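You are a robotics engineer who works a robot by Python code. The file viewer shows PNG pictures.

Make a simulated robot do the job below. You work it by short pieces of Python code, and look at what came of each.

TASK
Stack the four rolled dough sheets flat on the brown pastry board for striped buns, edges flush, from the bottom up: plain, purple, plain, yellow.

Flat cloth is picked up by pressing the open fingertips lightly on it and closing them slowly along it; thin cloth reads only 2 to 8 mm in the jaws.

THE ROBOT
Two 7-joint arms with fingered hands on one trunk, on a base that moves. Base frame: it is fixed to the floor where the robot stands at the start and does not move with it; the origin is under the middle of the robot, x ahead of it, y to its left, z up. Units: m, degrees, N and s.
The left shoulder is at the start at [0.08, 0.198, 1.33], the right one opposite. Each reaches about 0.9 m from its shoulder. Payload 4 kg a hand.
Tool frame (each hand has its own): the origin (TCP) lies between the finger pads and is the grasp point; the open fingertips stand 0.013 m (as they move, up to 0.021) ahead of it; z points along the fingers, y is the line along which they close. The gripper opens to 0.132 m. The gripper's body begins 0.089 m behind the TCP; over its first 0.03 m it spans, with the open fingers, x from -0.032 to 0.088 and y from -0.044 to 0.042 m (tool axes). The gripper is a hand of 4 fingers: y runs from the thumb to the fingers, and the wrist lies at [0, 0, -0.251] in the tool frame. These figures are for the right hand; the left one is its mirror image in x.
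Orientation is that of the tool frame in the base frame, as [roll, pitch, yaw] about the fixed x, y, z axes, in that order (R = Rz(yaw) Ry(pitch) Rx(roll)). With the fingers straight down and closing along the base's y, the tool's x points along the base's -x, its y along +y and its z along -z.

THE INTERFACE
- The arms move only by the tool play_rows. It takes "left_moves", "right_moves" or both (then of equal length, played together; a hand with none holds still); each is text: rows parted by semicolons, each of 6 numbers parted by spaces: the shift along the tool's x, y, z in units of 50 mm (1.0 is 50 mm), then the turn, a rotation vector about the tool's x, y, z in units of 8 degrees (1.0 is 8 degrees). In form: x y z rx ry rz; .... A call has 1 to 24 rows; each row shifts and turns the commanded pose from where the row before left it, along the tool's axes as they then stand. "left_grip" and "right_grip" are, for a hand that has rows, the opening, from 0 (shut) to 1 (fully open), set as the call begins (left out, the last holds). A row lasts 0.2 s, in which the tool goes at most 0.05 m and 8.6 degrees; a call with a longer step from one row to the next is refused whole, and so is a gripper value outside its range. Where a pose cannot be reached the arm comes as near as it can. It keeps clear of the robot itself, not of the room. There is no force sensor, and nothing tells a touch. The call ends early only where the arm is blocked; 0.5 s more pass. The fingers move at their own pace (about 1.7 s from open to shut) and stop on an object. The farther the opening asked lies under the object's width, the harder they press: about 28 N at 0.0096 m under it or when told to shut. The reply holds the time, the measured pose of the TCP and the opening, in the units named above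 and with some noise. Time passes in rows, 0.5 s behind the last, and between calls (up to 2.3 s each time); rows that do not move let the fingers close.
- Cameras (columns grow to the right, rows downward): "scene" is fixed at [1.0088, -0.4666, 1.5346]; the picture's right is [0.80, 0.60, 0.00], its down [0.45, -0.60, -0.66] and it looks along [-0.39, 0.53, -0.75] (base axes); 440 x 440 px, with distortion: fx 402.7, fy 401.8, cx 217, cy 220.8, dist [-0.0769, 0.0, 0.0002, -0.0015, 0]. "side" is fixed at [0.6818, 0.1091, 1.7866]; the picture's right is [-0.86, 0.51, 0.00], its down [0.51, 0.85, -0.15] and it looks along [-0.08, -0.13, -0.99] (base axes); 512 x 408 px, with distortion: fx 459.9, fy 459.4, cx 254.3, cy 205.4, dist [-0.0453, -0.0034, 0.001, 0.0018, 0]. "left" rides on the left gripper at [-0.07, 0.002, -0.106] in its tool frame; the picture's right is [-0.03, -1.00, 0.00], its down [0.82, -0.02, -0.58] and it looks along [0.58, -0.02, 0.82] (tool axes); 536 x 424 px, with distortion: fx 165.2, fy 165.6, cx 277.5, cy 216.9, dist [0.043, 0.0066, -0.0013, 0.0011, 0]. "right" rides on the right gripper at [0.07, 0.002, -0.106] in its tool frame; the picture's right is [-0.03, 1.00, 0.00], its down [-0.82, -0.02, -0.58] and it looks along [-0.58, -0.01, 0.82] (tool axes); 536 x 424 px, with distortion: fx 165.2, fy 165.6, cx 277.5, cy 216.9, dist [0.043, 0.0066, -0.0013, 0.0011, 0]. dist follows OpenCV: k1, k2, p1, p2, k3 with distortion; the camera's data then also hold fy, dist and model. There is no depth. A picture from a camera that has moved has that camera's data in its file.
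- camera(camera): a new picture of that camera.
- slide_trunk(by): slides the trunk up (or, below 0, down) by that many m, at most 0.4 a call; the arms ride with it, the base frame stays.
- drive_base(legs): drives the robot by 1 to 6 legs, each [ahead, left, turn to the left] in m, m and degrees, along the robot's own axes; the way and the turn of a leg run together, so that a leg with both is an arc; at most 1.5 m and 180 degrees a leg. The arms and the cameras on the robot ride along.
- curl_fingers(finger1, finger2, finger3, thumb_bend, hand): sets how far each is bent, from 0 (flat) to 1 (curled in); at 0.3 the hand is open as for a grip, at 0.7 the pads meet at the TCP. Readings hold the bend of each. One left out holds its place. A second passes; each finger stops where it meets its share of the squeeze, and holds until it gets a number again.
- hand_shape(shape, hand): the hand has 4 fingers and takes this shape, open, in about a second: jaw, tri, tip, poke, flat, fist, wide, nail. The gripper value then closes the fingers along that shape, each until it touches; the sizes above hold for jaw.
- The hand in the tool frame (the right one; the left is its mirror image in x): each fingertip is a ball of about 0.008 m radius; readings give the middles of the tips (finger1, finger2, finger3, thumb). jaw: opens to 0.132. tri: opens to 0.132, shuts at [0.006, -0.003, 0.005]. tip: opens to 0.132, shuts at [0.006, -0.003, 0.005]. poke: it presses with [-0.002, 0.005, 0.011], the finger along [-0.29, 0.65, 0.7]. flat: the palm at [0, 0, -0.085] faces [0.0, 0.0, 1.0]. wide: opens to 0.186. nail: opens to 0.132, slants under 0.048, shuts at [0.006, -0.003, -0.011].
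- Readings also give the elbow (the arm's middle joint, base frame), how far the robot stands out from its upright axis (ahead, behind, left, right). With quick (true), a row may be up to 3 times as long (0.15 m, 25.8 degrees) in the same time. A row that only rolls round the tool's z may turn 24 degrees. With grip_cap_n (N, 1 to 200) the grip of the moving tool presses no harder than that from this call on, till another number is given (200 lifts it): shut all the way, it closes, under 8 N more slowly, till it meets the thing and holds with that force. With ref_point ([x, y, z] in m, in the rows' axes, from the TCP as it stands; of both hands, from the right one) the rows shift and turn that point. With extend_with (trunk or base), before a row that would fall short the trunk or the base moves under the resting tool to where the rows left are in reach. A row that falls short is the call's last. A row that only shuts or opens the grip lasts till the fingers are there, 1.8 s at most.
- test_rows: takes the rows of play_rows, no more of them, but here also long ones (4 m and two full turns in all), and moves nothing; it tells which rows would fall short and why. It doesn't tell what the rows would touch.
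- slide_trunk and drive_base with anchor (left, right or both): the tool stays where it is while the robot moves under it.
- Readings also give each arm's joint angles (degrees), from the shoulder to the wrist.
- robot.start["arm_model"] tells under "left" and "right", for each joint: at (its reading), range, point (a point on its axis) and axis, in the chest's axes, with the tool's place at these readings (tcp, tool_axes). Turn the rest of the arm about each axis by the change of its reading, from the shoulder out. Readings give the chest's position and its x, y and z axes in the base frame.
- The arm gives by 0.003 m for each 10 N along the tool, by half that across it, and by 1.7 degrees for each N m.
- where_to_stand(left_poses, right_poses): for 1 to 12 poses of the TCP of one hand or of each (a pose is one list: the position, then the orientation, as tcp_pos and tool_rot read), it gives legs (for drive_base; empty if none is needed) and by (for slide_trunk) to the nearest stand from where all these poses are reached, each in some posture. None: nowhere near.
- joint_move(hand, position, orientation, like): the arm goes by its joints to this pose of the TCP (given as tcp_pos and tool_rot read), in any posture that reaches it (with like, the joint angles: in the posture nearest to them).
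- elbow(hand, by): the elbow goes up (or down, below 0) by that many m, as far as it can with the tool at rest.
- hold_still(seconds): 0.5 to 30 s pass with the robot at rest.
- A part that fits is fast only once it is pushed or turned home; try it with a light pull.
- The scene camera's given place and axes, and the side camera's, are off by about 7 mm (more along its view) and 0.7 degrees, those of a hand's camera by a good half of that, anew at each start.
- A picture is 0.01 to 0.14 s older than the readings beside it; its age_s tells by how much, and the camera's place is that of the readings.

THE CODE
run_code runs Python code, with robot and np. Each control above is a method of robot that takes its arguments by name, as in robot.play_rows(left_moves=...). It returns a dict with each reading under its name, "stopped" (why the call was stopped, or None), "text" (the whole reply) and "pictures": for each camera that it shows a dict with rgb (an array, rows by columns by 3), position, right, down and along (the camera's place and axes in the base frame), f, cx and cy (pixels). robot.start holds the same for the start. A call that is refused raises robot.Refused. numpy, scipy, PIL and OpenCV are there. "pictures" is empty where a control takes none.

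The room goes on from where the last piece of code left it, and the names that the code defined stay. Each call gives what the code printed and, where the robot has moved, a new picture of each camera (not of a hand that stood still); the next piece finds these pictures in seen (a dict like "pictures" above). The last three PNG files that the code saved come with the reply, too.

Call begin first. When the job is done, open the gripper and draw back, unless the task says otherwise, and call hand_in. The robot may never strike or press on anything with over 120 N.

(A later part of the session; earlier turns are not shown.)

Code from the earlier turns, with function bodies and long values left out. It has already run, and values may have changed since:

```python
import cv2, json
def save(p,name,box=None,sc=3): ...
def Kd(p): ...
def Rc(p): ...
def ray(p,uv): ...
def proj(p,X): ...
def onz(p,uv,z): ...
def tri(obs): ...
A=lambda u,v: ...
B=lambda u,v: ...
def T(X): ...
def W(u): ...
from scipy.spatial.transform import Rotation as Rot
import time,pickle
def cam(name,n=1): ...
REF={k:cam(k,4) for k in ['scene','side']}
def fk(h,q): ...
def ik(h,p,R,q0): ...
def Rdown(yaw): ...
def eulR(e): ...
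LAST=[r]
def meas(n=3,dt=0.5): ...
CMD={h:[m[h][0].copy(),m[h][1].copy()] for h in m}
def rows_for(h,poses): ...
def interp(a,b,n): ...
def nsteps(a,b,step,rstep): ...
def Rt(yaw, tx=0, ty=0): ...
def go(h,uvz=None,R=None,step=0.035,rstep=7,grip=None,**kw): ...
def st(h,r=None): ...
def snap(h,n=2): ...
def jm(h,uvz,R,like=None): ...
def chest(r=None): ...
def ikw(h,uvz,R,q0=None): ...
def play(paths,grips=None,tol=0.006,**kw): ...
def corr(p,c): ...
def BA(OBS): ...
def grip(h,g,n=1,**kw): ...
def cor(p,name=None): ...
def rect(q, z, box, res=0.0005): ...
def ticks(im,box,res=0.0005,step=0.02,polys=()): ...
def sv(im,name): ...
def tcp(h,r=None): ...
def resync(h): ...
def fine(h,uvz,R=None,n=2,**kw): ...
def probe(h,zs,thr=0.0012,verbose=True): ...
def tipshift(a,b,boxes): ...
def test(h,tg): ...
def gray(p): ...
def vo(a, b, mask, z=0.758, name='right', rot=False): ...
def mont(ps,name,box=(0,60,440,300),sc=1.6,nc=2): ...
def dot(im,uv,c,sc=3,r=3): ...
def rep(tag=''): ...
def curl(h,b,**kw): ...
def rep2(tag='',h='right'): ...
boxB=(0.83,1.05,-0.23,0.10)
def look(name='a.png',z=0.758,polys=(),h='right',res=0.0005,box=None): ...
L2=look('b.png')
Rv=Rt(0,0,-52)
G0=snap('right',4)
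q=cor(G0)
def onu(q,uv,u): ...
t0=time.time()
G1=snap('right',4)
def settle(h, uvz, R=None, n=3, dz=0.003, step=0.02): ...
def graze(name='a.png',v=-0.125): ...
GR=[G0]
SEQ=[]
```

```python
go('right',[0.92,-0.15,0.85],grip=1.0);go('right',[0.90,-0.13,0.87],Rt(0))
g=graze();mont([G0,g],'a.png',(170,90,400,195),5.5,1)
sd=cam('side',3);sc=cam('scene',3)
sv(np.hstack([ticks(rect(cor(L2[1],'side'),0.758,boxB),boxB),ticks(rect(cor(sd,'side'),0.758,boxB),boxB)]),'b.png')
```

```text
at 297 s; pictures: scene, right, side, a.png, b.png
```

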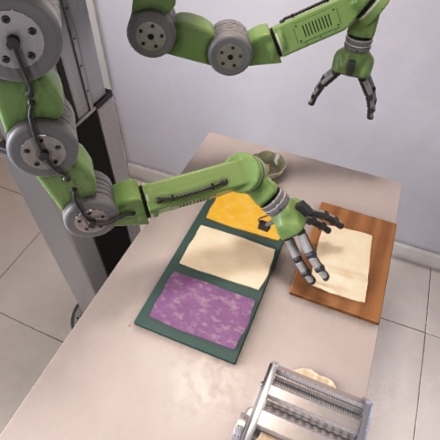

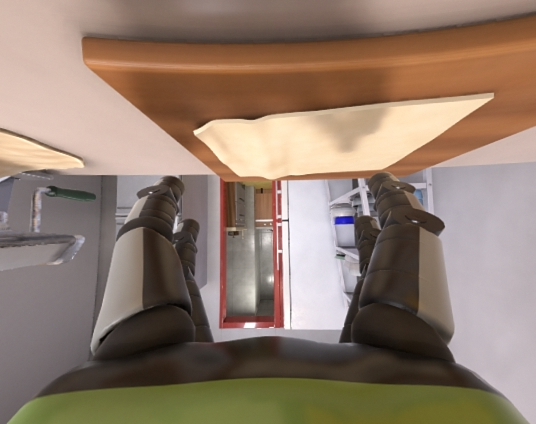

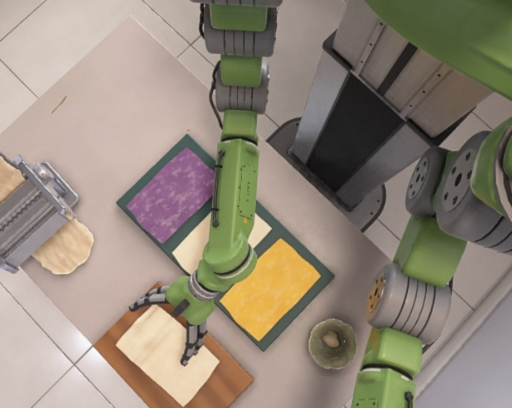

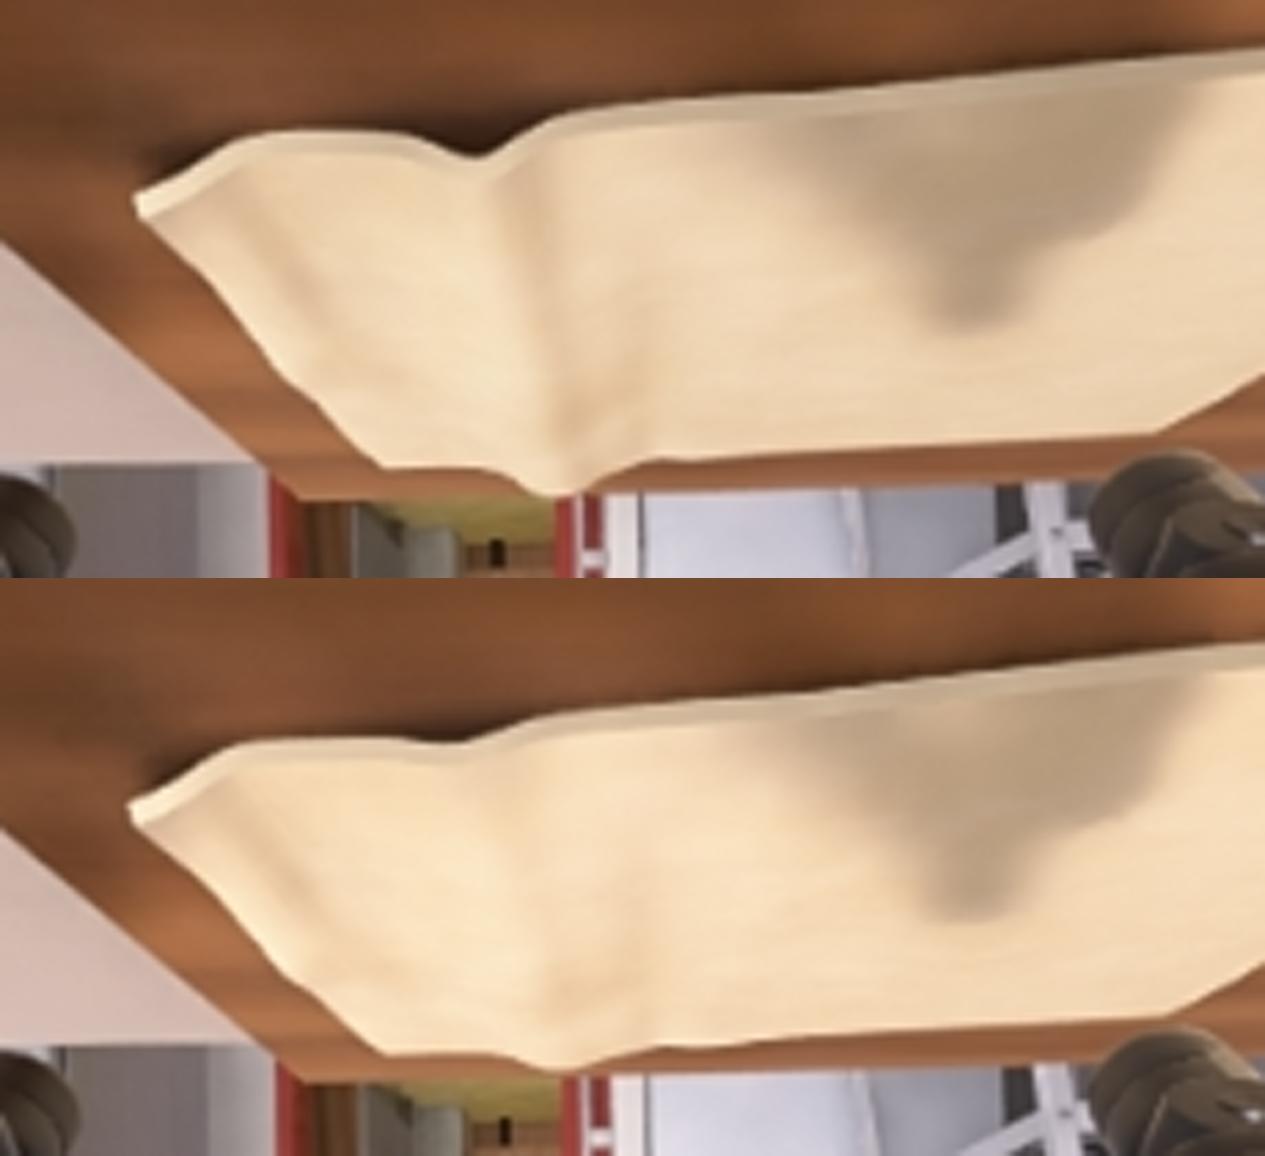

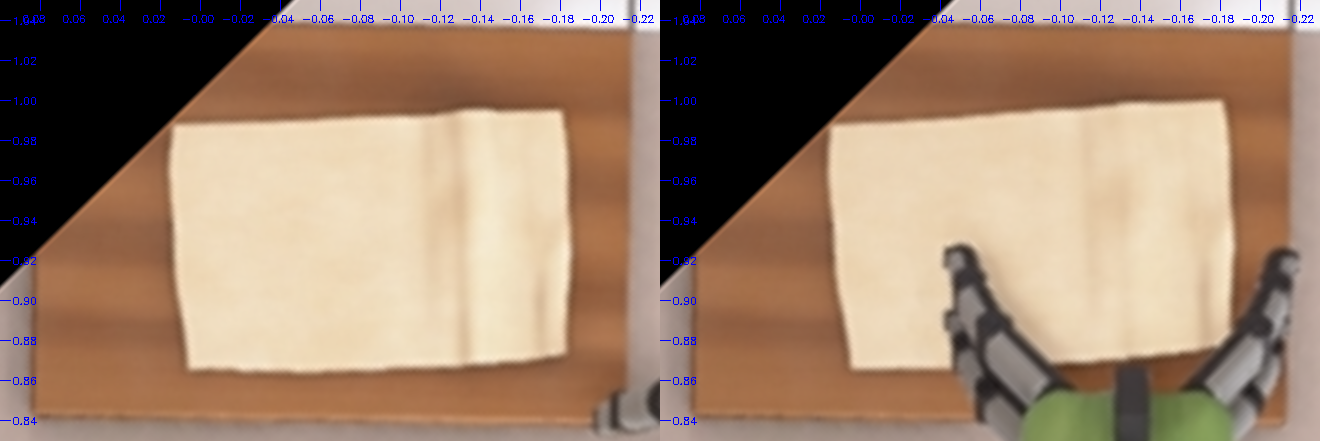

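```python
go('right',[0.885,-0.125,0.87]);go('right',[0.90,-0.15,0.86],Rt(0),grip=0.68)
print(settle('right',[0.937,-0.152,0.785],Rt(93)));st('right')
def press(h,u,v,z,zup=0.782,hold=0.5):
    go(h,[u,v,zup],step=0.01);go(h,[u,v,z+0.004],step=0.003);go(h,[u,v,z],step=0.0015);LAST[0]=robot.hold_still(seconds=hold)
    print('press',u,v,z,'->',tcp(h));p=cam(h);SEQ.append(p)
    go(h,[u,v,zup],step=0.003)
SEQ=[]
press('right',0.937,-0.151,0.7692)
press('right',0.937,-0.160,0.7692)
grip('right',0.3,3)
press('right',0.937,-0.160,0.7692)
press('right',0.937,-0.151,0.7692)
mont(SEQ,'b.png',(130,110,420,320),2,2)
go('right',[0.92,-0.15,0.85],grip=1.0);go('right',[0.90,-0.13,0.87],Rt(0))
g=graze();mont(GR[-2:],'a.png',(170,90,400,195),5.5,1)
```

```text
[ 0.1917  1.5883 -0.3667]
right t 305.3 uvz [ 0.9368 -0.151   0.7851] err mm [-0.2  1.   0.1] rot err [-0.3  0.1  0.1] w 0.089 q [-20.  31.  11.  48. 145. 109. -18.]
press 0.937 -0.151 0.7692 -> [ 0.9375 -0.1505  0.7696]
press 0.937 -0.16 0.7692 -> [ 0.9374 -0.1598  0.7706]
press 0.937 -0.16 0.7692 -> [ 0.9385 -0.1601  0.7704]
press 0.937 -0.151 0.7692 -> [ 0.9365 -0.151   0.7711]
at 333 s; pictures: scene, side, b.png, a.png
```

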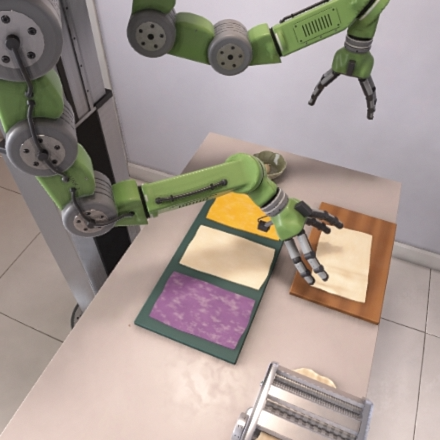

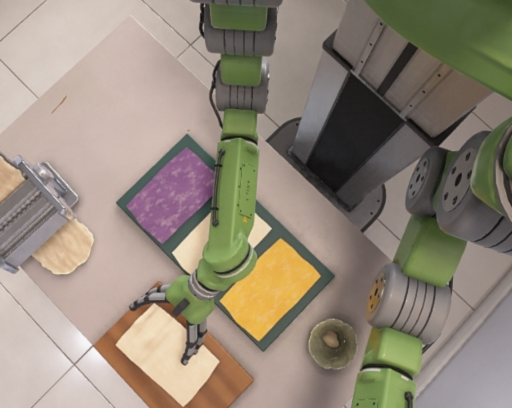

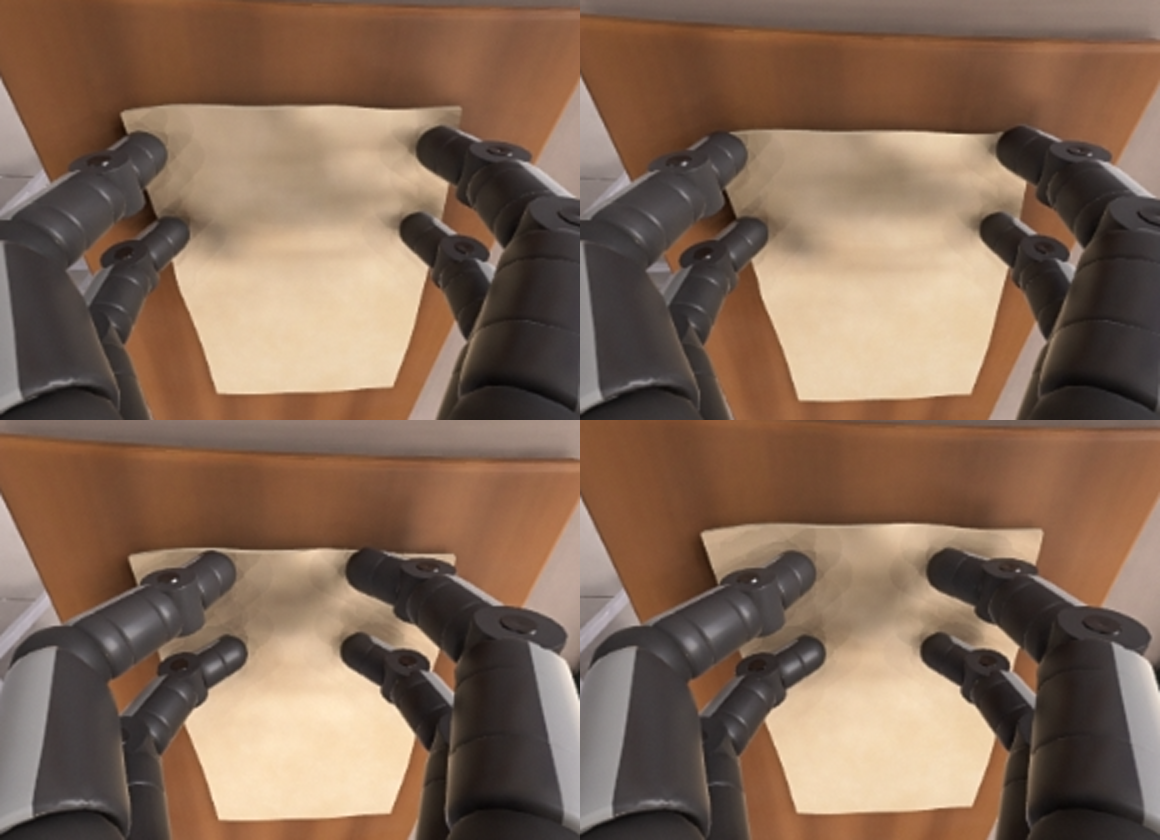

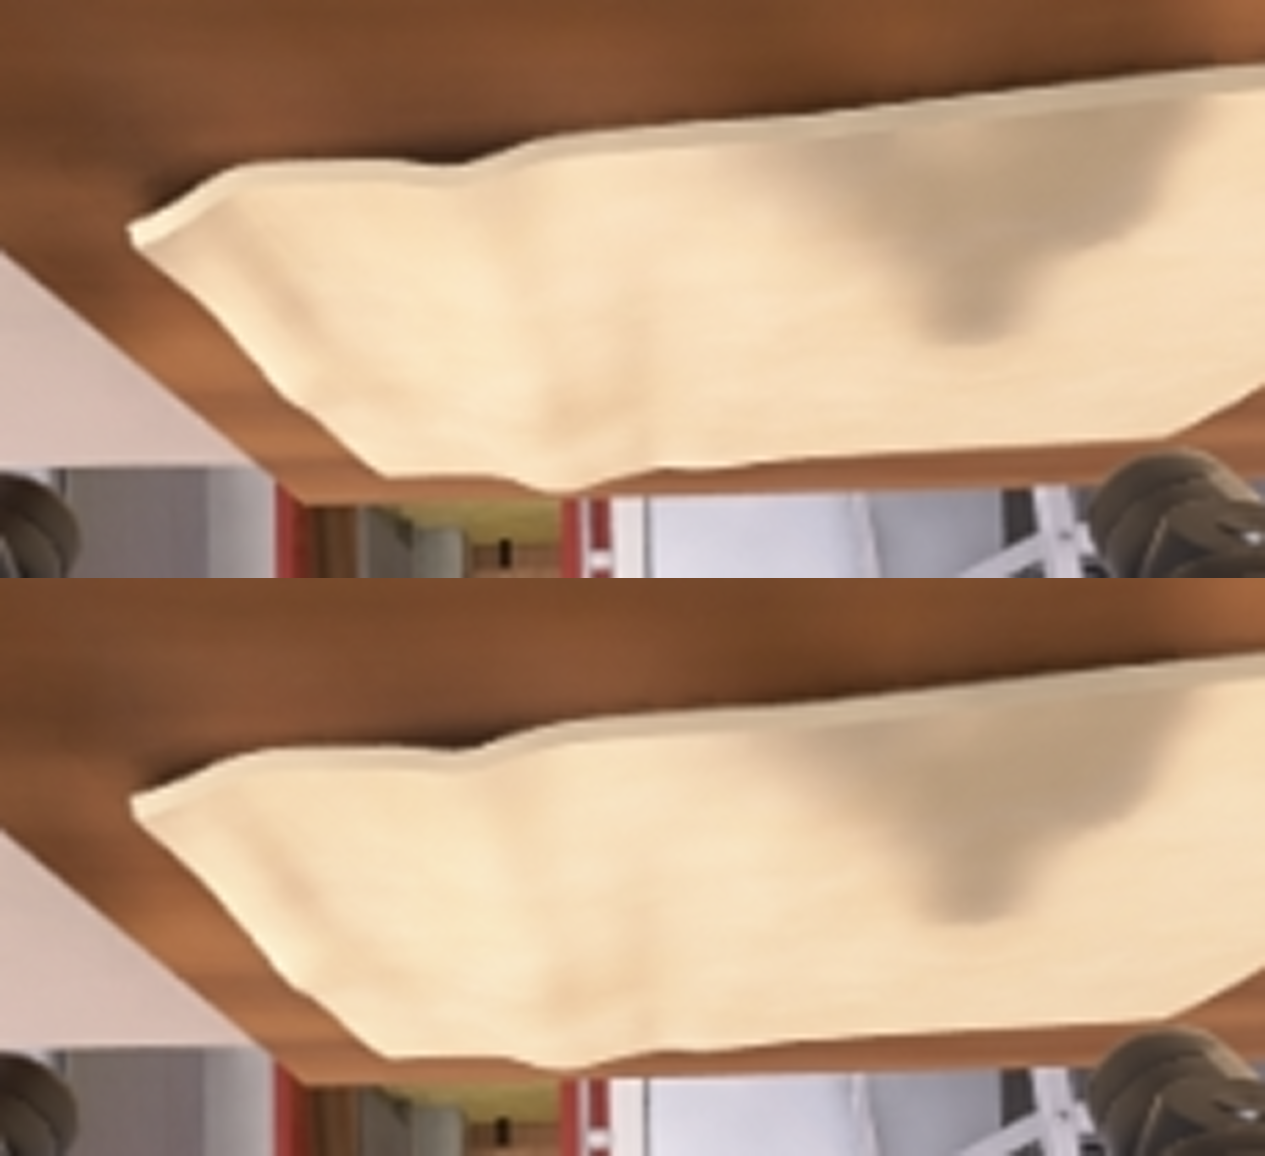

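```python
go('right',[0.885,-0.125,0.87]);go('right',[0.86,-0.2,0.90],Rt(0));go('right',[0.74,-0.30,0.90],Rt(90))
def seg(im,kind):
    im=cv2.GaussianBlur(im,(0,0),1.0);R,G,B_=im[...,0],im[...,1],im[...,2]
    if kind=='plain': 
        ref=np.percentile(B_,80);return B_>0.5*(ref+70)
    if kind=='purple': return (B_>G+12)
    if kind=='yellow': return (G-B_>0.33*G)&(G>0.68*R)&(R>140)
def outline(q,z,box,kind,res=0.0005):
    im=rect(q,z,box,res);m=seg(im,kind).astype(np.uint8)
    m=cv2.morphologyEx(m,cv2.MORPH_CLOSE,np.ones((5,5)))
    cs,_=cv2.findContours(m,cv2.RETR_EXTERNAL,cv2.CHAIN_APPROX_NONE);c=max(cs,key=cv2.contourArea)[:,0].astype(float)
    P=np.c_[box[1]-c[:,1]*res,box[3]-c[:,0]*res];return P
def pose(P):
    M=cv2.moments((P*1000).astype(np.float32));c=np.array([M['m10'],M['m01']])/M['m00']/1000
    a=0.5*np.degrees(np.arctan2(2*M['mu11'],M['mu20']-M['mu02']))%180
    e1=np.array([np.cos(np.radians(a)),np.sin(np.radians(a))]);e2=np.array([-e1[1],e1[0]]);Q=np.c_[(P-c)@e1,(P-c)@e2]
    cn=np.array([P[np.argmax(Q[:,0]*s1+Q[:,1]*s2)] for s1,s2 in [(1,1),(1,-1),(-1,-1),(-1,1)]])
    return dict(c=c,ang=a,area=M['m00'],corners=cn)
sd=cam('side',4);sc=cam('scene',4)
bx=(0.845,1.03,-0.21,0.07)
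O1=outline(cor(sd,'side'),0.7585,bx,'plain');print(pose(O1))
O1s=outline(cor(sc,'scene'),0.7585,bx,'plain');print(pose(O1s))
sv(np.hstack([ticks(rect(cor(sd,'side'),0.7585,boxB),boxB,polys=[(O1,(255,0,0))]),ticks(rect(cor(sc,'scene'),0.7585,boxB),boxB,polys=[(O1,(255,0,0))])]),'a.png')
for nm,bb,k in [('purple',(0.565,0.784,-0.40,-0.25),'purple'),('yellow',(0.565,0.784,-0.10,0.05),'yellow')]:
    print(nm,pose(outline(cor(REF['side'],'side'),0.758,bb,k)))
print('p2',pose(outline(cor(sd,'side'),0.758,(0.565,0.784,-0.25,-0.10),'plain')))
```

```text
{'c': array([ 0.9319, -0.0868]), 'ang': np.float64(93.83238990979194), 'area': 24477.375, 'corners': array([[ 0.866 ,  0.003 ],
       [ 0.986 ,  0.0145],
       [ 0.999 , -0.18  ],
       [ 0.879 , -0.185 ]])}
{'c': array([ 0.9303, -0.0845]), 'ang': np.float64(94.32604734103373), 'area': 24246.625, 'corners': array([[ 0.8655,  0.0055],
       [ 0.983 ,  0.0165],
       [ 0.997 , -0.1785],
       [ 0.8775, -0.181 ]])}
purple {'c': array([ 0.6779, -0.3247]), 'ang': np.float64(179.74205528643415), 'area': 24776.375, 'corners': array([[ 0.5815, -0.383 ],
       [ 0.5815, -0.2635],
       [ 0.776 , -0.266 ],
       [ 0.772 , -0.385 ]])}
yellow {'c': array([ 0.6793, -0.0254]), 'ang': np.float64(179.7340147607755), 'area': 24792.125, 'corners': array([[ 0.5825, -0.0835],
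       [ 0.582 ,  0.035 ],
       [ 0.7775,  0.034 ],
       [ 0.776 , -0.084 ]])}
p2 {'c': array([ 0.6787, -0.1755]), 'ang': np.float64(179.88376279054862), 'area': 24530.875, 'corners': array([[ 0.581 , -0.2365],
       [ 0.581 , -0.114 ],
       [ 0.775 , -0.1175],
       [ 0.774 , -0.2355]])}
at 339 s; pictures: scene, right, side, a.png
```

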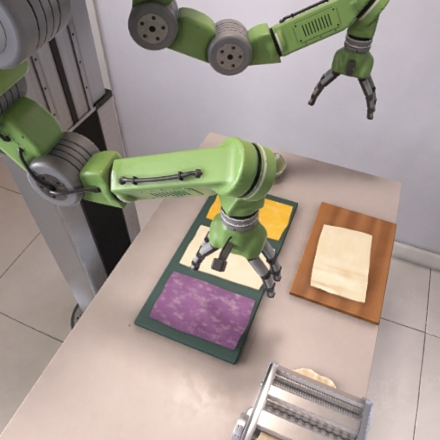

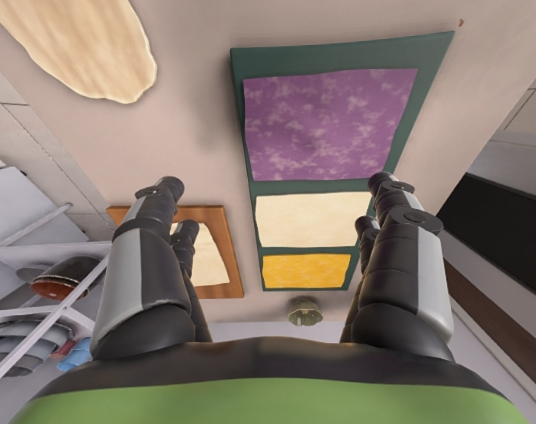

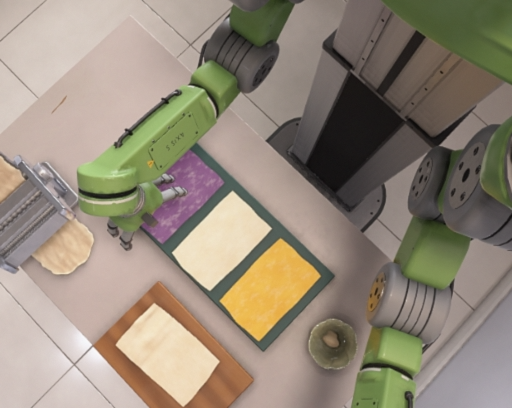

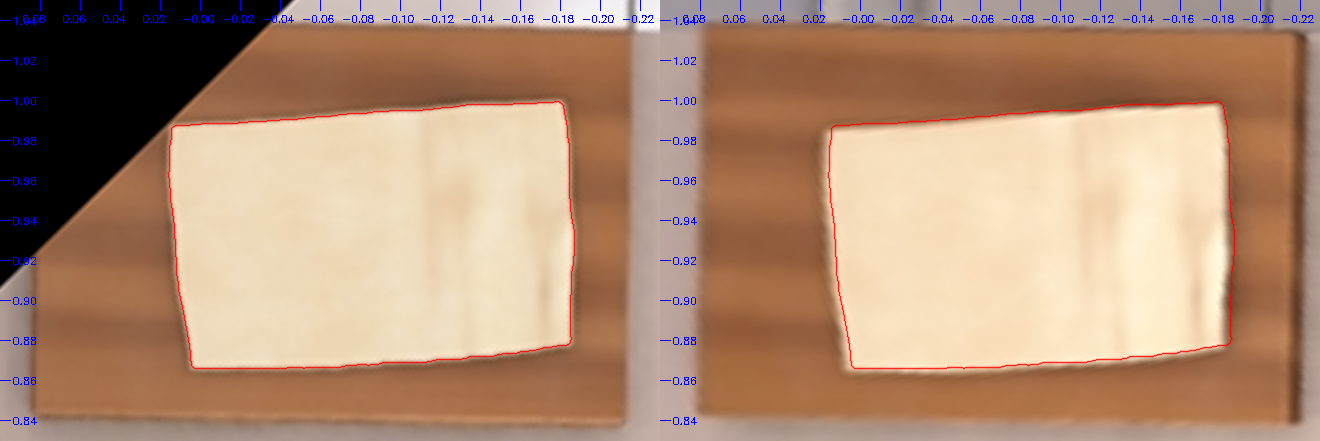

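```python
go('right',[0.84,-0.2,0.88],Rt(150));go('right',[0.93,-0.084,0.84],Rt(183.8),grip=0.85)
print(settle('right',[0.930,-0.084,0.783]));st('right')
SEQ=[]
go('right',[0.930,-0.084,0.774],step=0.003);go('right',[0.930,-0.084,0.7690],step=0.0015);LAST[0]=robot.hold_still(seconds=0.5);rep2()
go('right',[0.932,-0.085,0.7690],Rt(179.3),step=0.001,rstep=0.5);LAST[0]=robot.hold_still(seconds=0.5);rep2();st('right')
go('right',[0.932,-0.085,0.785],step=0.003);go('right',[0.90,-0.085,0.84],grip=1.0);H1=snap('right')
go('right',[0.80,-0.26,0.90]);go('right',[0.74,-0.30,0.90],Rt(90))
sd=cam('side',4);sc=cam('scene',4)
O1=outline(cor(sd,'side'),0.7585,bx,'plain');print(pose(O1))
O1s=outline(cor(sc,'scene'),0.7585,bx,'plain');print(pose(O1s))
O1h=outline(cor(H1),0.7585,bx,'plain');print(pose(O1h))
sv(np.hstack([ticks(rect(cor(sd,'side'),0.7585,boxB),boxB,polys=[(O1,(255,0,0))]),ticks(rect(cor(H1),0.7585,boxB),boxB,polys=[(O1,(255,0,0))])]),'a.png')
```

```text
[-0.665  -0.2711 -0.7   ]
right t 346.6 uvz [ 0.9291 -0.0844  0.7823] err mm [-0.9 -0.4 -0.7] rot err [-0.1 -0.1  0.1] w 0.1106 q [-28.  34.  19.  28. 150.  98. -96.]
 349.0 w 0.1117 [ 0.9302 -0.0842  0.7697] [0.0056 0.0053 0.0052 0.0048] [ 0.0639  0.0632 -0.0645 -0.0635] [0.36, 0.36, 0.36, 0.37]
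 351.7 w 0.1122 [ 0.9326 -0.0852  0.77  ] [0.0058 0.0053 0.0052 0.0048] [ 0.0641  0.0632 -0.0645 -0.0639] [0.36, 0.36, 0.36, 0.36]
right t 351.7 uvz [ 0.9326 -0.0852  0.77  ] err mm [ 0.6 -0.2  1. ] rot err [-0.1 -0.2 -0.2] w 0.1122 q [-27.  38.  14.  26. 152.  94. -91.]
{'c': array([ 0.9322, -0.0869]), 'ang': np.float64(93.40283869913449), 'area': 24513.0, 'corners': array([[ 0.8675,  0.0035],
       [ 0.987 ,  0.0145],
       [ 0.999 , -0.1805],
       [ 0.879 , -0.185 ]])}
{'c': array([ 0.9306, -0.0846]), 'ang': np.float64(93.85816977730059), 'area': 24248.625, 'corners': array([[ 0.8665,  0.006 ],
       [ 0.984 ,  0.016 ],
       [ 0.997 , -0.179 ],
       [ 0.8765, -0.1805]])}
{'c': array([ 0.9296, -0.0833]), 'ang': np.float64(93.04656563852907), 'area': 25052.125, 'corners': array([[ 0.864 ,  0.0085],
       [ 0.9855,  0.0195],
       [ 0.9975, -0.1785],
       [ 0.8745, -0.1835]])}
at 361 s; pictures: scene, side, a.png
```

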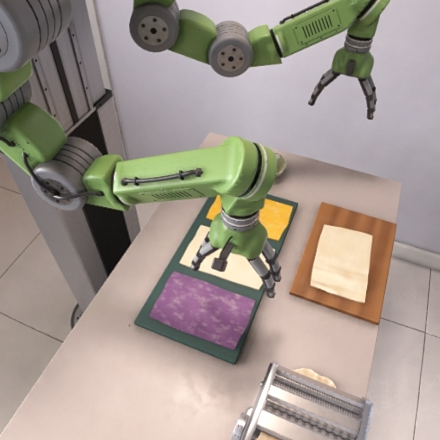

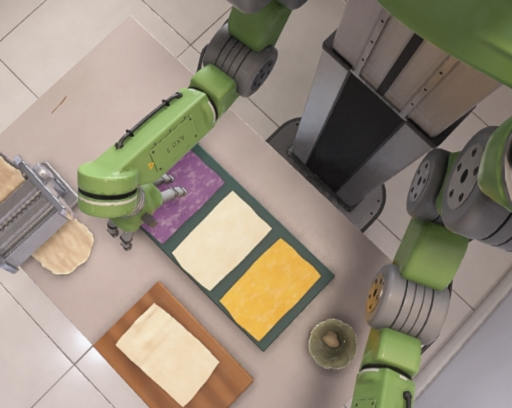

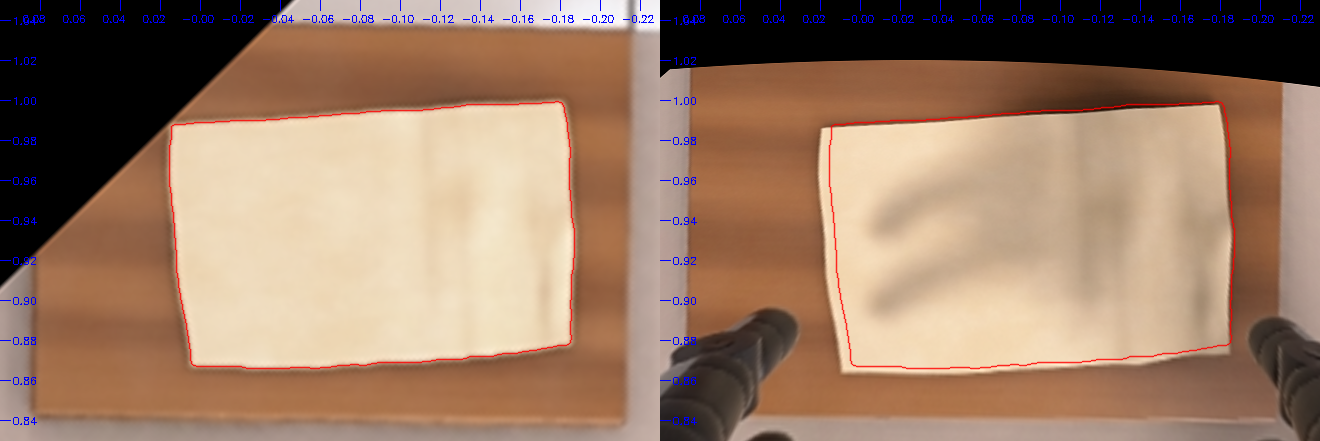

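```python
def overview(kind,z,prev=()):
    go('right',[0.90,-0.085,0.845],Rt(180),grip=1.0);H=snap('right')
    go('right',[0.80,-0.26,0.90]);go('right',[0.74,-0.30,0.90],Rt(90))
    sd=cam('side',4);sc=cam('scene',4);out={}
    for nm,q in [('side',cor(sd,'side')),('scene',cor(sc,'scene')),('hand',cor(H))]:
        O=outline(q,z,bx,kind);out[nm]=O;out[nm+'_q']=q;ps=pose(O);print(nm,ps['c'],round(ps['ang'],2),round(ps['area']),ps['corners'].ravel())
    cols=[(255,0,0),(0,255,0),(0,0,255)]
    ims=[ticks(rect(out[nm+'_q'],z,boxB),boxB,polys=[(o[nm],c) for o,c in zip(prev,cols)]) for nm in ('side','hand','scene')]
    raw=cv2.resize(np.asarray(H['rgb'],np.float32)[30:270,90:450],(ims[0].shape[1],ims[0].shape[0]),interpolation=cv2.INTER_CUBIC)
    sv(np.vstack([np.hstack(ims[:2]),np.hstack([ims[2],raw])]),'c.png');return out
go('right',[0.84,-0.2,0.88],Rt(150));go('right',[0.93,-0.084,0.84],Rt(183.4),grip=0.85)
print(settle('right',[0.930,-0.084,0.783]));st('right')
SEQ=[]
go('right',[0.930,-0.084,0.774],step=0.003);go('right',[0.930,-0.084,0.7673],step=0.0015);LAST[0]=robot.hold_still(seconds=0.5);rep2()
go('right',[0.932,-0.085,0.7673],Rt(179.3),step=0.001,rstep=0.5);LAST[0]=robot.hold_still(seconds=0.5);rep2();st('right')
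go('right',[0.932,-0.085,0.785],step=0.003)
mont(SEQ,'a.png',(60,80,460,300),1.7,2)
V1=overview('plain',0.7585)
```

```text
[-1.0544 -0.4459  0.1   ]
right t 369.0 uvz [ 0.9295 -0.0836  0.7834] err mm [-0.5  0.4  0.4] rot err [0.  0.  0.1] w 0.1092 q [-28.  35.  17.  30. 150.  98. -96.]
 371.4 w 0.1092 [ 0.9306 -0.0835  0.7695] [0.0051 0.0043 0.0046 0.0052] [ 0.0641  0.0643 -0.064  -0.0636] [0.36, 0.36, 0.36, 0.37]
 374.3 w 0.1124 [ 0.9331 -0.0851  0.7702] [0.0061 0.0043 0.0046 0.005 ] [ 0.0636  0.0643 -0.064  -0.0633] [0.36, 0.36, 0.36, 0.36]
right t 374.3 uvz [ 0.9331 -0.0851  0.7702] err mm [ 1.1 -0.1  2.9] rot err [ 0.  -0.1  0. ] w 0.1124 q [-27.  39.  12.  28. 152.  94. -90.]
side [ 0.9335 -0.0871] 90.8 24493 [ 0.8725  0.0065  0.9915  0.012   0.996  -0.1835  0.876  -0.1835]
scene [ 0.9318 -0.0848] 91.24 24269 [ 0.871   0.008   0.991   0.0135  0.994  -0.1815  0.874  -0.179 ]
hand [ 0.9323 -0.0856] 90.54 25040 [ 0.8705  0.0085  0.992   0.015   0.9965 -0.183   0.873  -0.184 ]
at 383 s; pictures: scene, side, a.png, c.png
```

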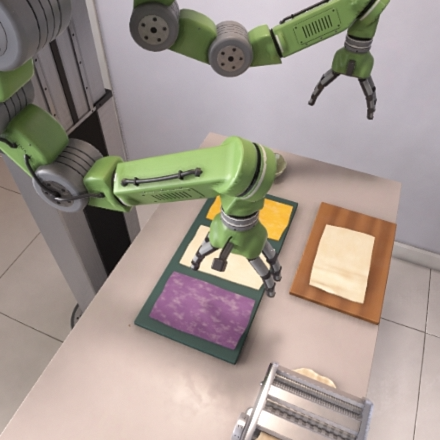

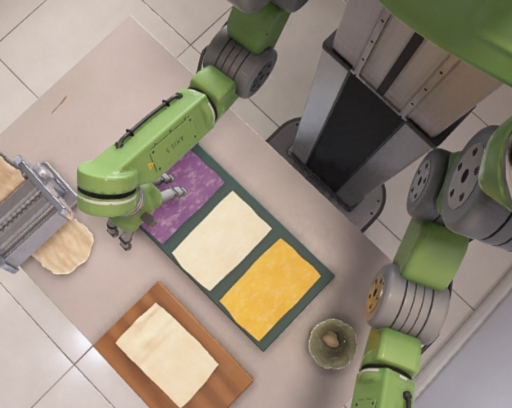

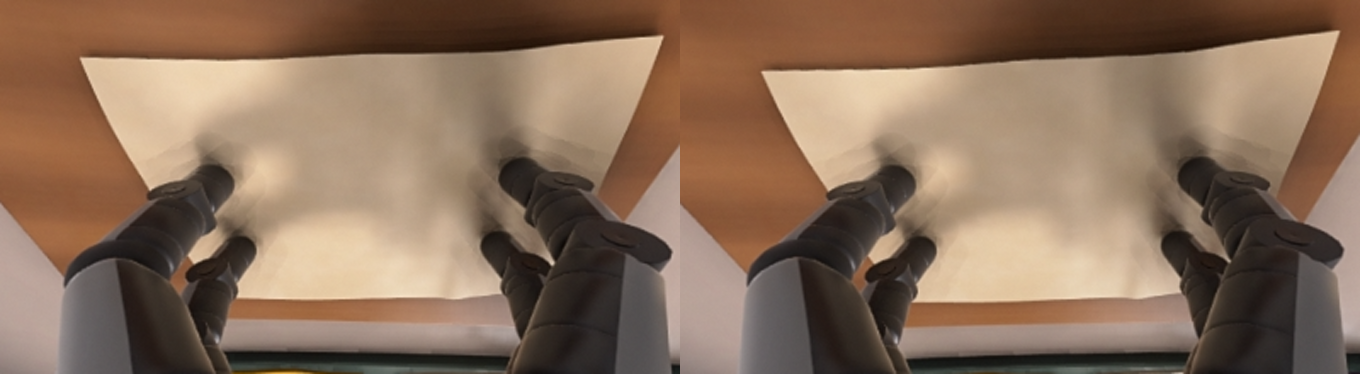

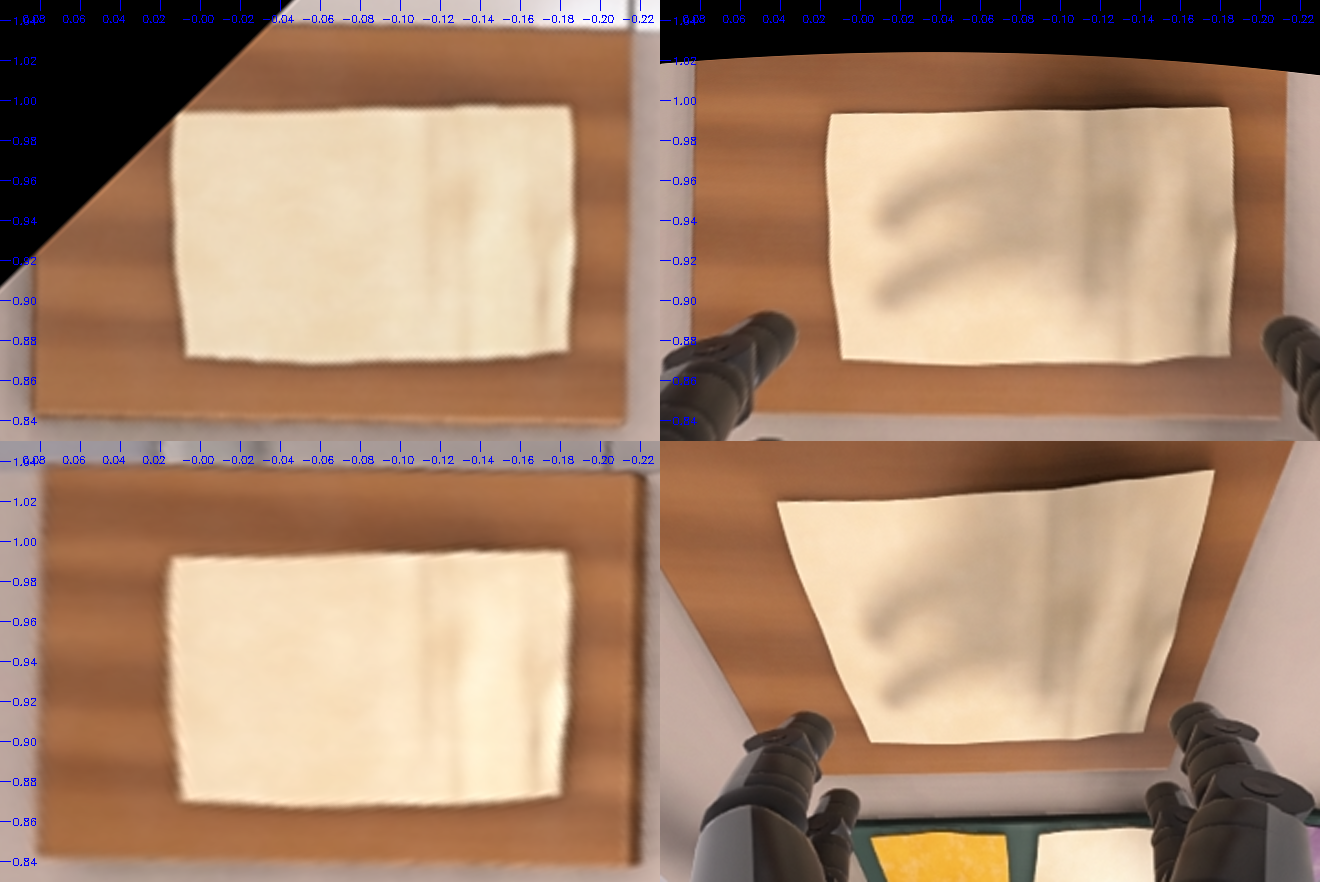

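```python
go('right',[0.66,-0.3245,0.85],Rt(89.7),grip=0.47);st('right')
print(settle('right',[0.634,-0.3245,0.815]));st('right')
p=snap('right')
box=(0.55,0.80,-0.42,-0.24)
O=outline(cor(p),0.758,(0.565,0.784,-0.40,-0.25),'purple');print(pose(O))
Oref=outline(cor(REF['side'],'side'),0.758,(0.565,0.784,-0.40,-0.25),'purple')
sv(ticks(rect(cor(p),0.758,box,0.0003),box,0.0003,polys=[(Oref,(255,0,0))]),'a.png')
```

```text
right t 383.7 uvz [ 0.6581 -0.3249  0.851 ] err mm [-1.9 -0.4  1. ] rot err [-0.1 -0.3  0.2] w 0.0785 q [ -2. -45.  45. 108. 129. 137. -49.]
[-1.4313 -0.2603 -0.1   ]
right t 387.8 uvz [ 0.6352 -0.3243  0.8163] err mm [1.2 0.2 1.3] rot err [-0.2 -0.3  0.2] w 0.0626 q [ -3. -45.  36. 112. 134. 128. -43.]
{'c': array([ 0.6725, -0.329 ]), 'ang': np.float64(169.83129274312756), 'area': 20994.5, 'corners': array([[ 0.5825, -0.382 ],
       [ 0.5915, -0.2615],
       [ 0.78  , -0.2895],
       [ 0.776 , -0.3835]])}
at 389 s; pictures: scene, right, side, a.png
```

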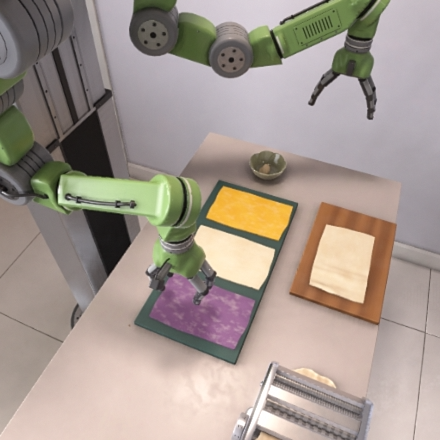

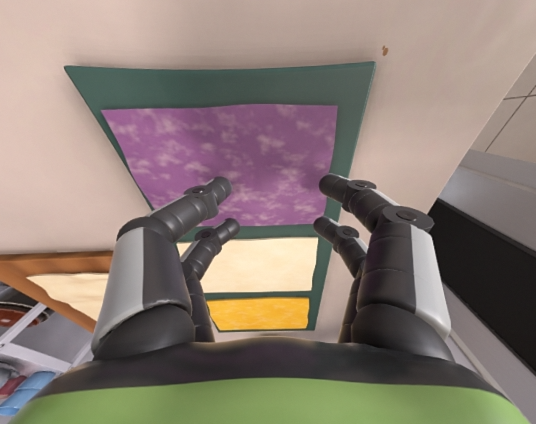

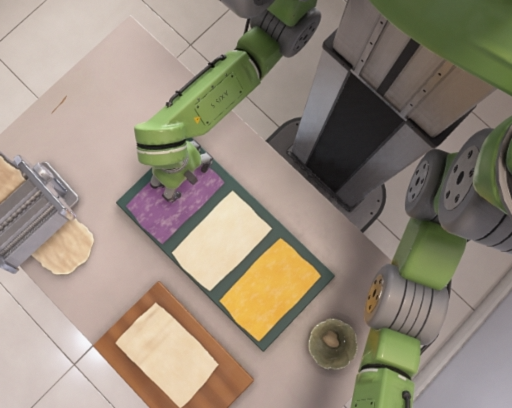

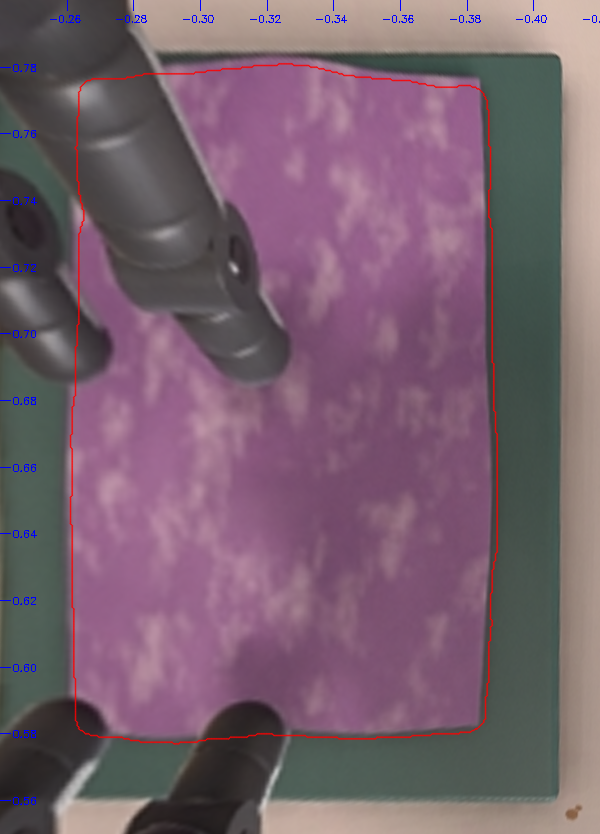

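```python
def touch(h,u,v,zc,over=0.0023,R=None):
    print('trim',settle(h,[u,v,zc+0.010],R))
    go(h,[u,v,zc+0.003],step=0.003);go(h,[u,v,zc-over],step=0.0015);LAST[0]=robot.hold_still(seconds=0.5)
    print('touch cmd',zc-over,'meas',tcp(h))
SEQ=[]
touch('right',0.635,-0.3237,0.7702);rep2()
for b in [0.55,0.585,0.62]:
    curl('right',b);rep2(b)
mont(SEQ,'a.png',(20,60,440,300),1.6,2)
```

```text
trim [1.0323 0.3508 0.8667]
touch cmd 0.7679 meas [ 0.6354 -0.3238  0.7683]
 394.2 w 0.0626 [ 0.6354 -0.3238  0.7683] [0.0052 0.0055 0.0044 0.0048] [ 0.0396  0.0394 -0.0385 -0.0389] [0.51, 0.51, 0.51, 0.51]
0.55 395.0 w 0.0529 [ 0.6352 -0.3237  0.7684] [0.0045 0.0055 0.0051 0.005 ] [ 0.0349  0.0329 -0.0345 -0.0333] [0.53, 0.55, 0.54, 0.55]
0.585 396.1 w 0.0442 [ 0.6347 -0.3237  0.7679] [0.0059 0.005  0.0052 0.0044] [ 0.0309  0.0279 -0.0288 -0.028 ] [0.56, 0.58, 0.57, 0.58]
0.62 397.0 w 0.0326 [ 0.6349 -0.3236  0.7696] [0.006  0.0046 0.0047 0.005 ] [ 0.0261  0.0214 -0.0224 -0.0209] [0.59, 0.62, 0.62, 0.62]
at 397 s; pictures: scene, right, side, a.png
```

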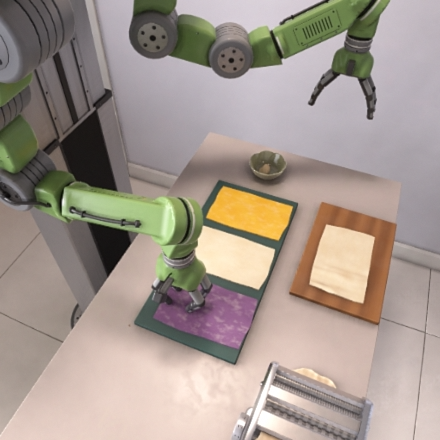

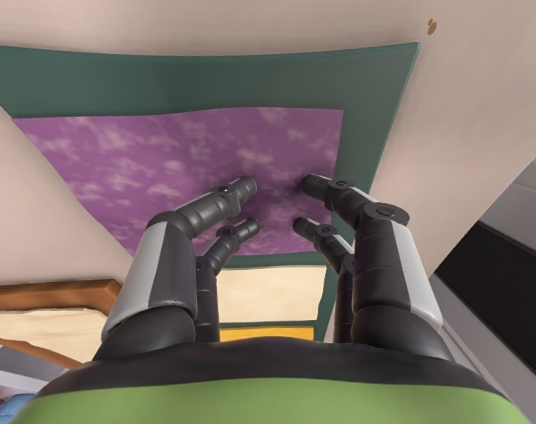

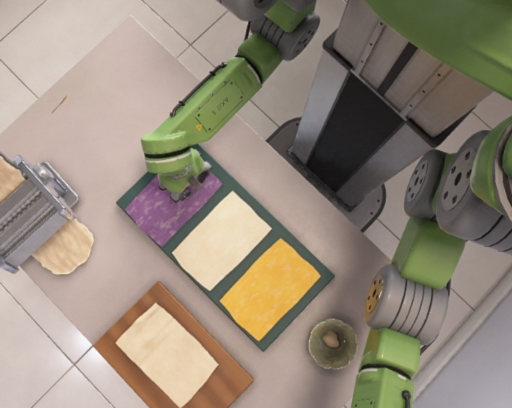

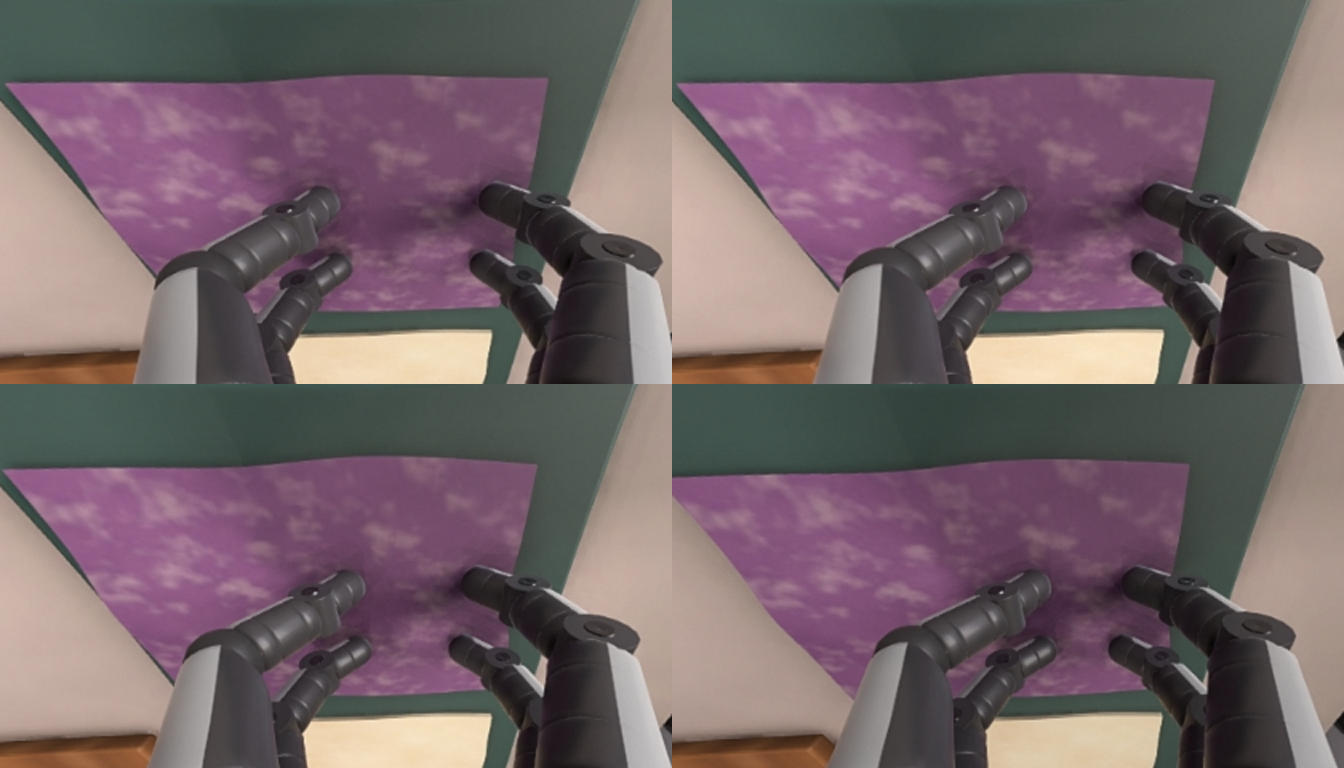

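```python
go('right',[0.635,-0.3237,0.782],step=0.003);go('right',[0.66,-0.3237,0.85],grip=1.0);LAST[0]=robot.hold_still(seconds=1)
p=snap('right')
O=outline(cor(p),0.757,(0.565,0.81,-0.402,-0.245),'purple');print(pose(O))
box=(0.55,0.82,-0.42,-0.24)
sv(ticks(rect(cor(p),0.757,box,0.0003),box,0.0003,polys=[(Oref,(255,0,0)),(O,(0,255,0))]),'a.png')
```

```text
{'c': array([ 0.6873, -0.3225]), 'ang': np.float64(1.0036186905282496), 'area': 24686.375, 'corners': array([[ 0.784 , -0.259 ],
       [ 0.785 , -0.3805],
       [ 0.5925, -0.385 ],
       [ 0.5875, -0.2645]])}
at 402 s; pictures: scene, right, side, a.png
```

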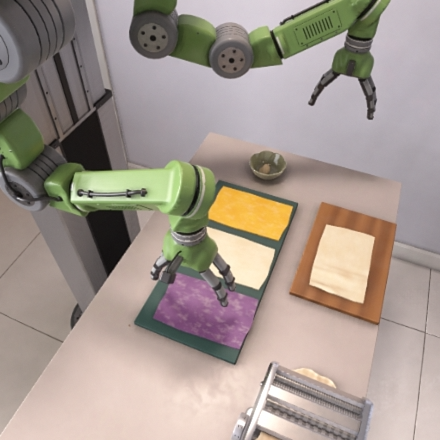

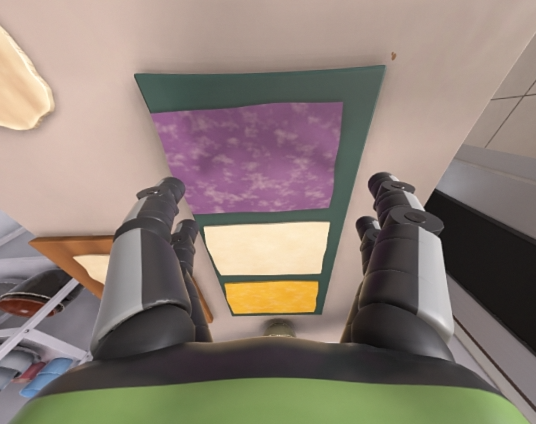

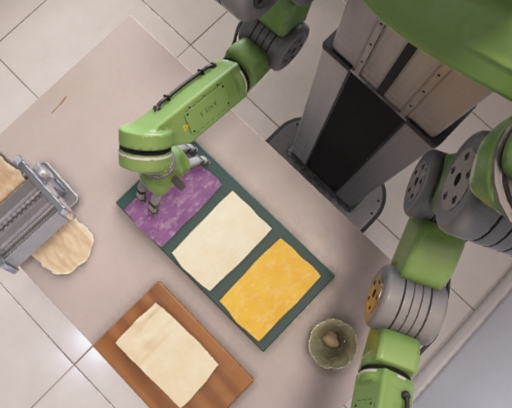

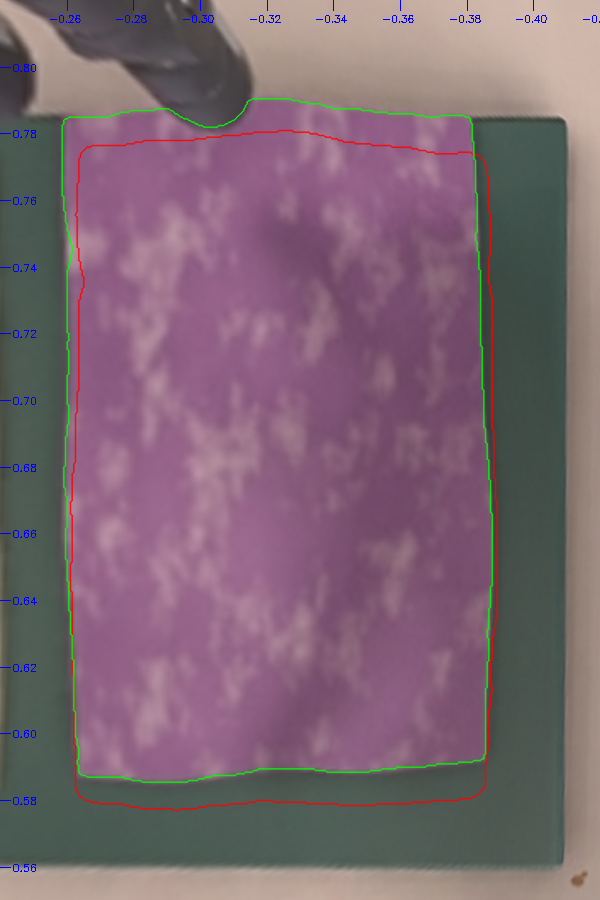

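```python
def settle(h,uvz,R=None,n=3,dz=0.003,step=0.02):
    uvz=np.array(uvz,float);go(h,uvz+[0,0,dz*n],R,step=step);es=[];ws=[];R=CMD[h][1].copy()
    for k in range(n-1,-1,-1):
        go(h,uvz+[0,0,dz*k],step=0.004);es.append(np.array(LAST[0][h+'_tcp_pos'])-CMD[h][0]);ws.append(Rot.from_matrix(R.T@eulR(LAST[0][h+'_tool_rot'])).as_rotvec())
    e=np.mean(es,0);w=np.mean(ws,0);CMD[h][0]=CMD[h][0]+e;CMD[h][1]=R@Rot.from_rotvec(w).as_matrix();go(h,uvz,R);return np.round(np.r_[T(e)*1000,np.degrees(w)],2)
def seat(h,u,v,z0,over=0.0024,zmin=None):
    # go down from z0 in 1 mm steps till the arm gives by `over`
    z=z0;ms=[]
    while True:
        go(h,[u,v,z],step=0.002);LAST[0]=robot.hold_still(seconds=0.5);ms.append(tcp(h)[2]);print('  cmd %.4f meas %.4f'%(z,ms[-1]))
        if len(ms)>=2 and np.mean(ms[-2:])-z>=over-0.0003 and ms[-1]-z>=over-0.0006: break
        if z<=(zmin or z0-0.006): print('zmin');break
        z-=0.001
    return z
go('right',[0.643,-0.3233,0.82],Rt(91),grip=0.47);LAST[0]=robot.hold_still(seconds=1)
print(settle('right',[0.643,-0.3233,0.779]));st('right')
SEQ=[]
go('right',[0.643,-0.3233,0.772],step=0.003)
zp=seat('right',0.643,-0.3233,0.769);rep2()
for b in [0.55,0.585]:
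    curl('right',b);rep2(b)
mont(SEQ,'a.png',(20,60,440,300),1.6,2)
```

```text
[-0.73 -0.42 -0.07 -0.3  -0.1  -0.13]
right t 407.1 uvz [ 0.6425 -0.3226  0.7804] err mm [-0.5  0.7  1.4] rot err [0.1 0.  0.2] w 0.062 q [ -4. -40.  30. 109. 138. 122. -39.]
  cmd 0.7690 meas 0.7693
  cmd 0.7680 meas 0.7689
  cmd 0.7670 meas 0.7684
  cmd 0.7660 meas 0.7683
 412.1 w 0.0623 [ 0.6438 -0.3233  0.7683] [0.0047 0.0051 0.0049 0.0054] [ 0.0389  0.0385 -0.0383 -0.0397] [0.51, 0.51, 0.51, 0.51]
0.55 413.0 w 0.0532 [ 0.6434 -0.3231  0.7684] [0.005  0.005  0.0045 0.005 ] [ 0.0352  0.0362 -0.0369 -0.0336] [0.54, 0.53, 0.53, 0.55]
0.585 413.9 w 0.0427 [ 0.6437 -0.323   0.7686] [0.0051 0.006  0.0059 0.0054] [ 0.03    0.0325 -0.0329 -0.0284] [0.57, 0.56, 0.55, 0.58]
at 414 s; pictures: scene, right, side, a.png
```

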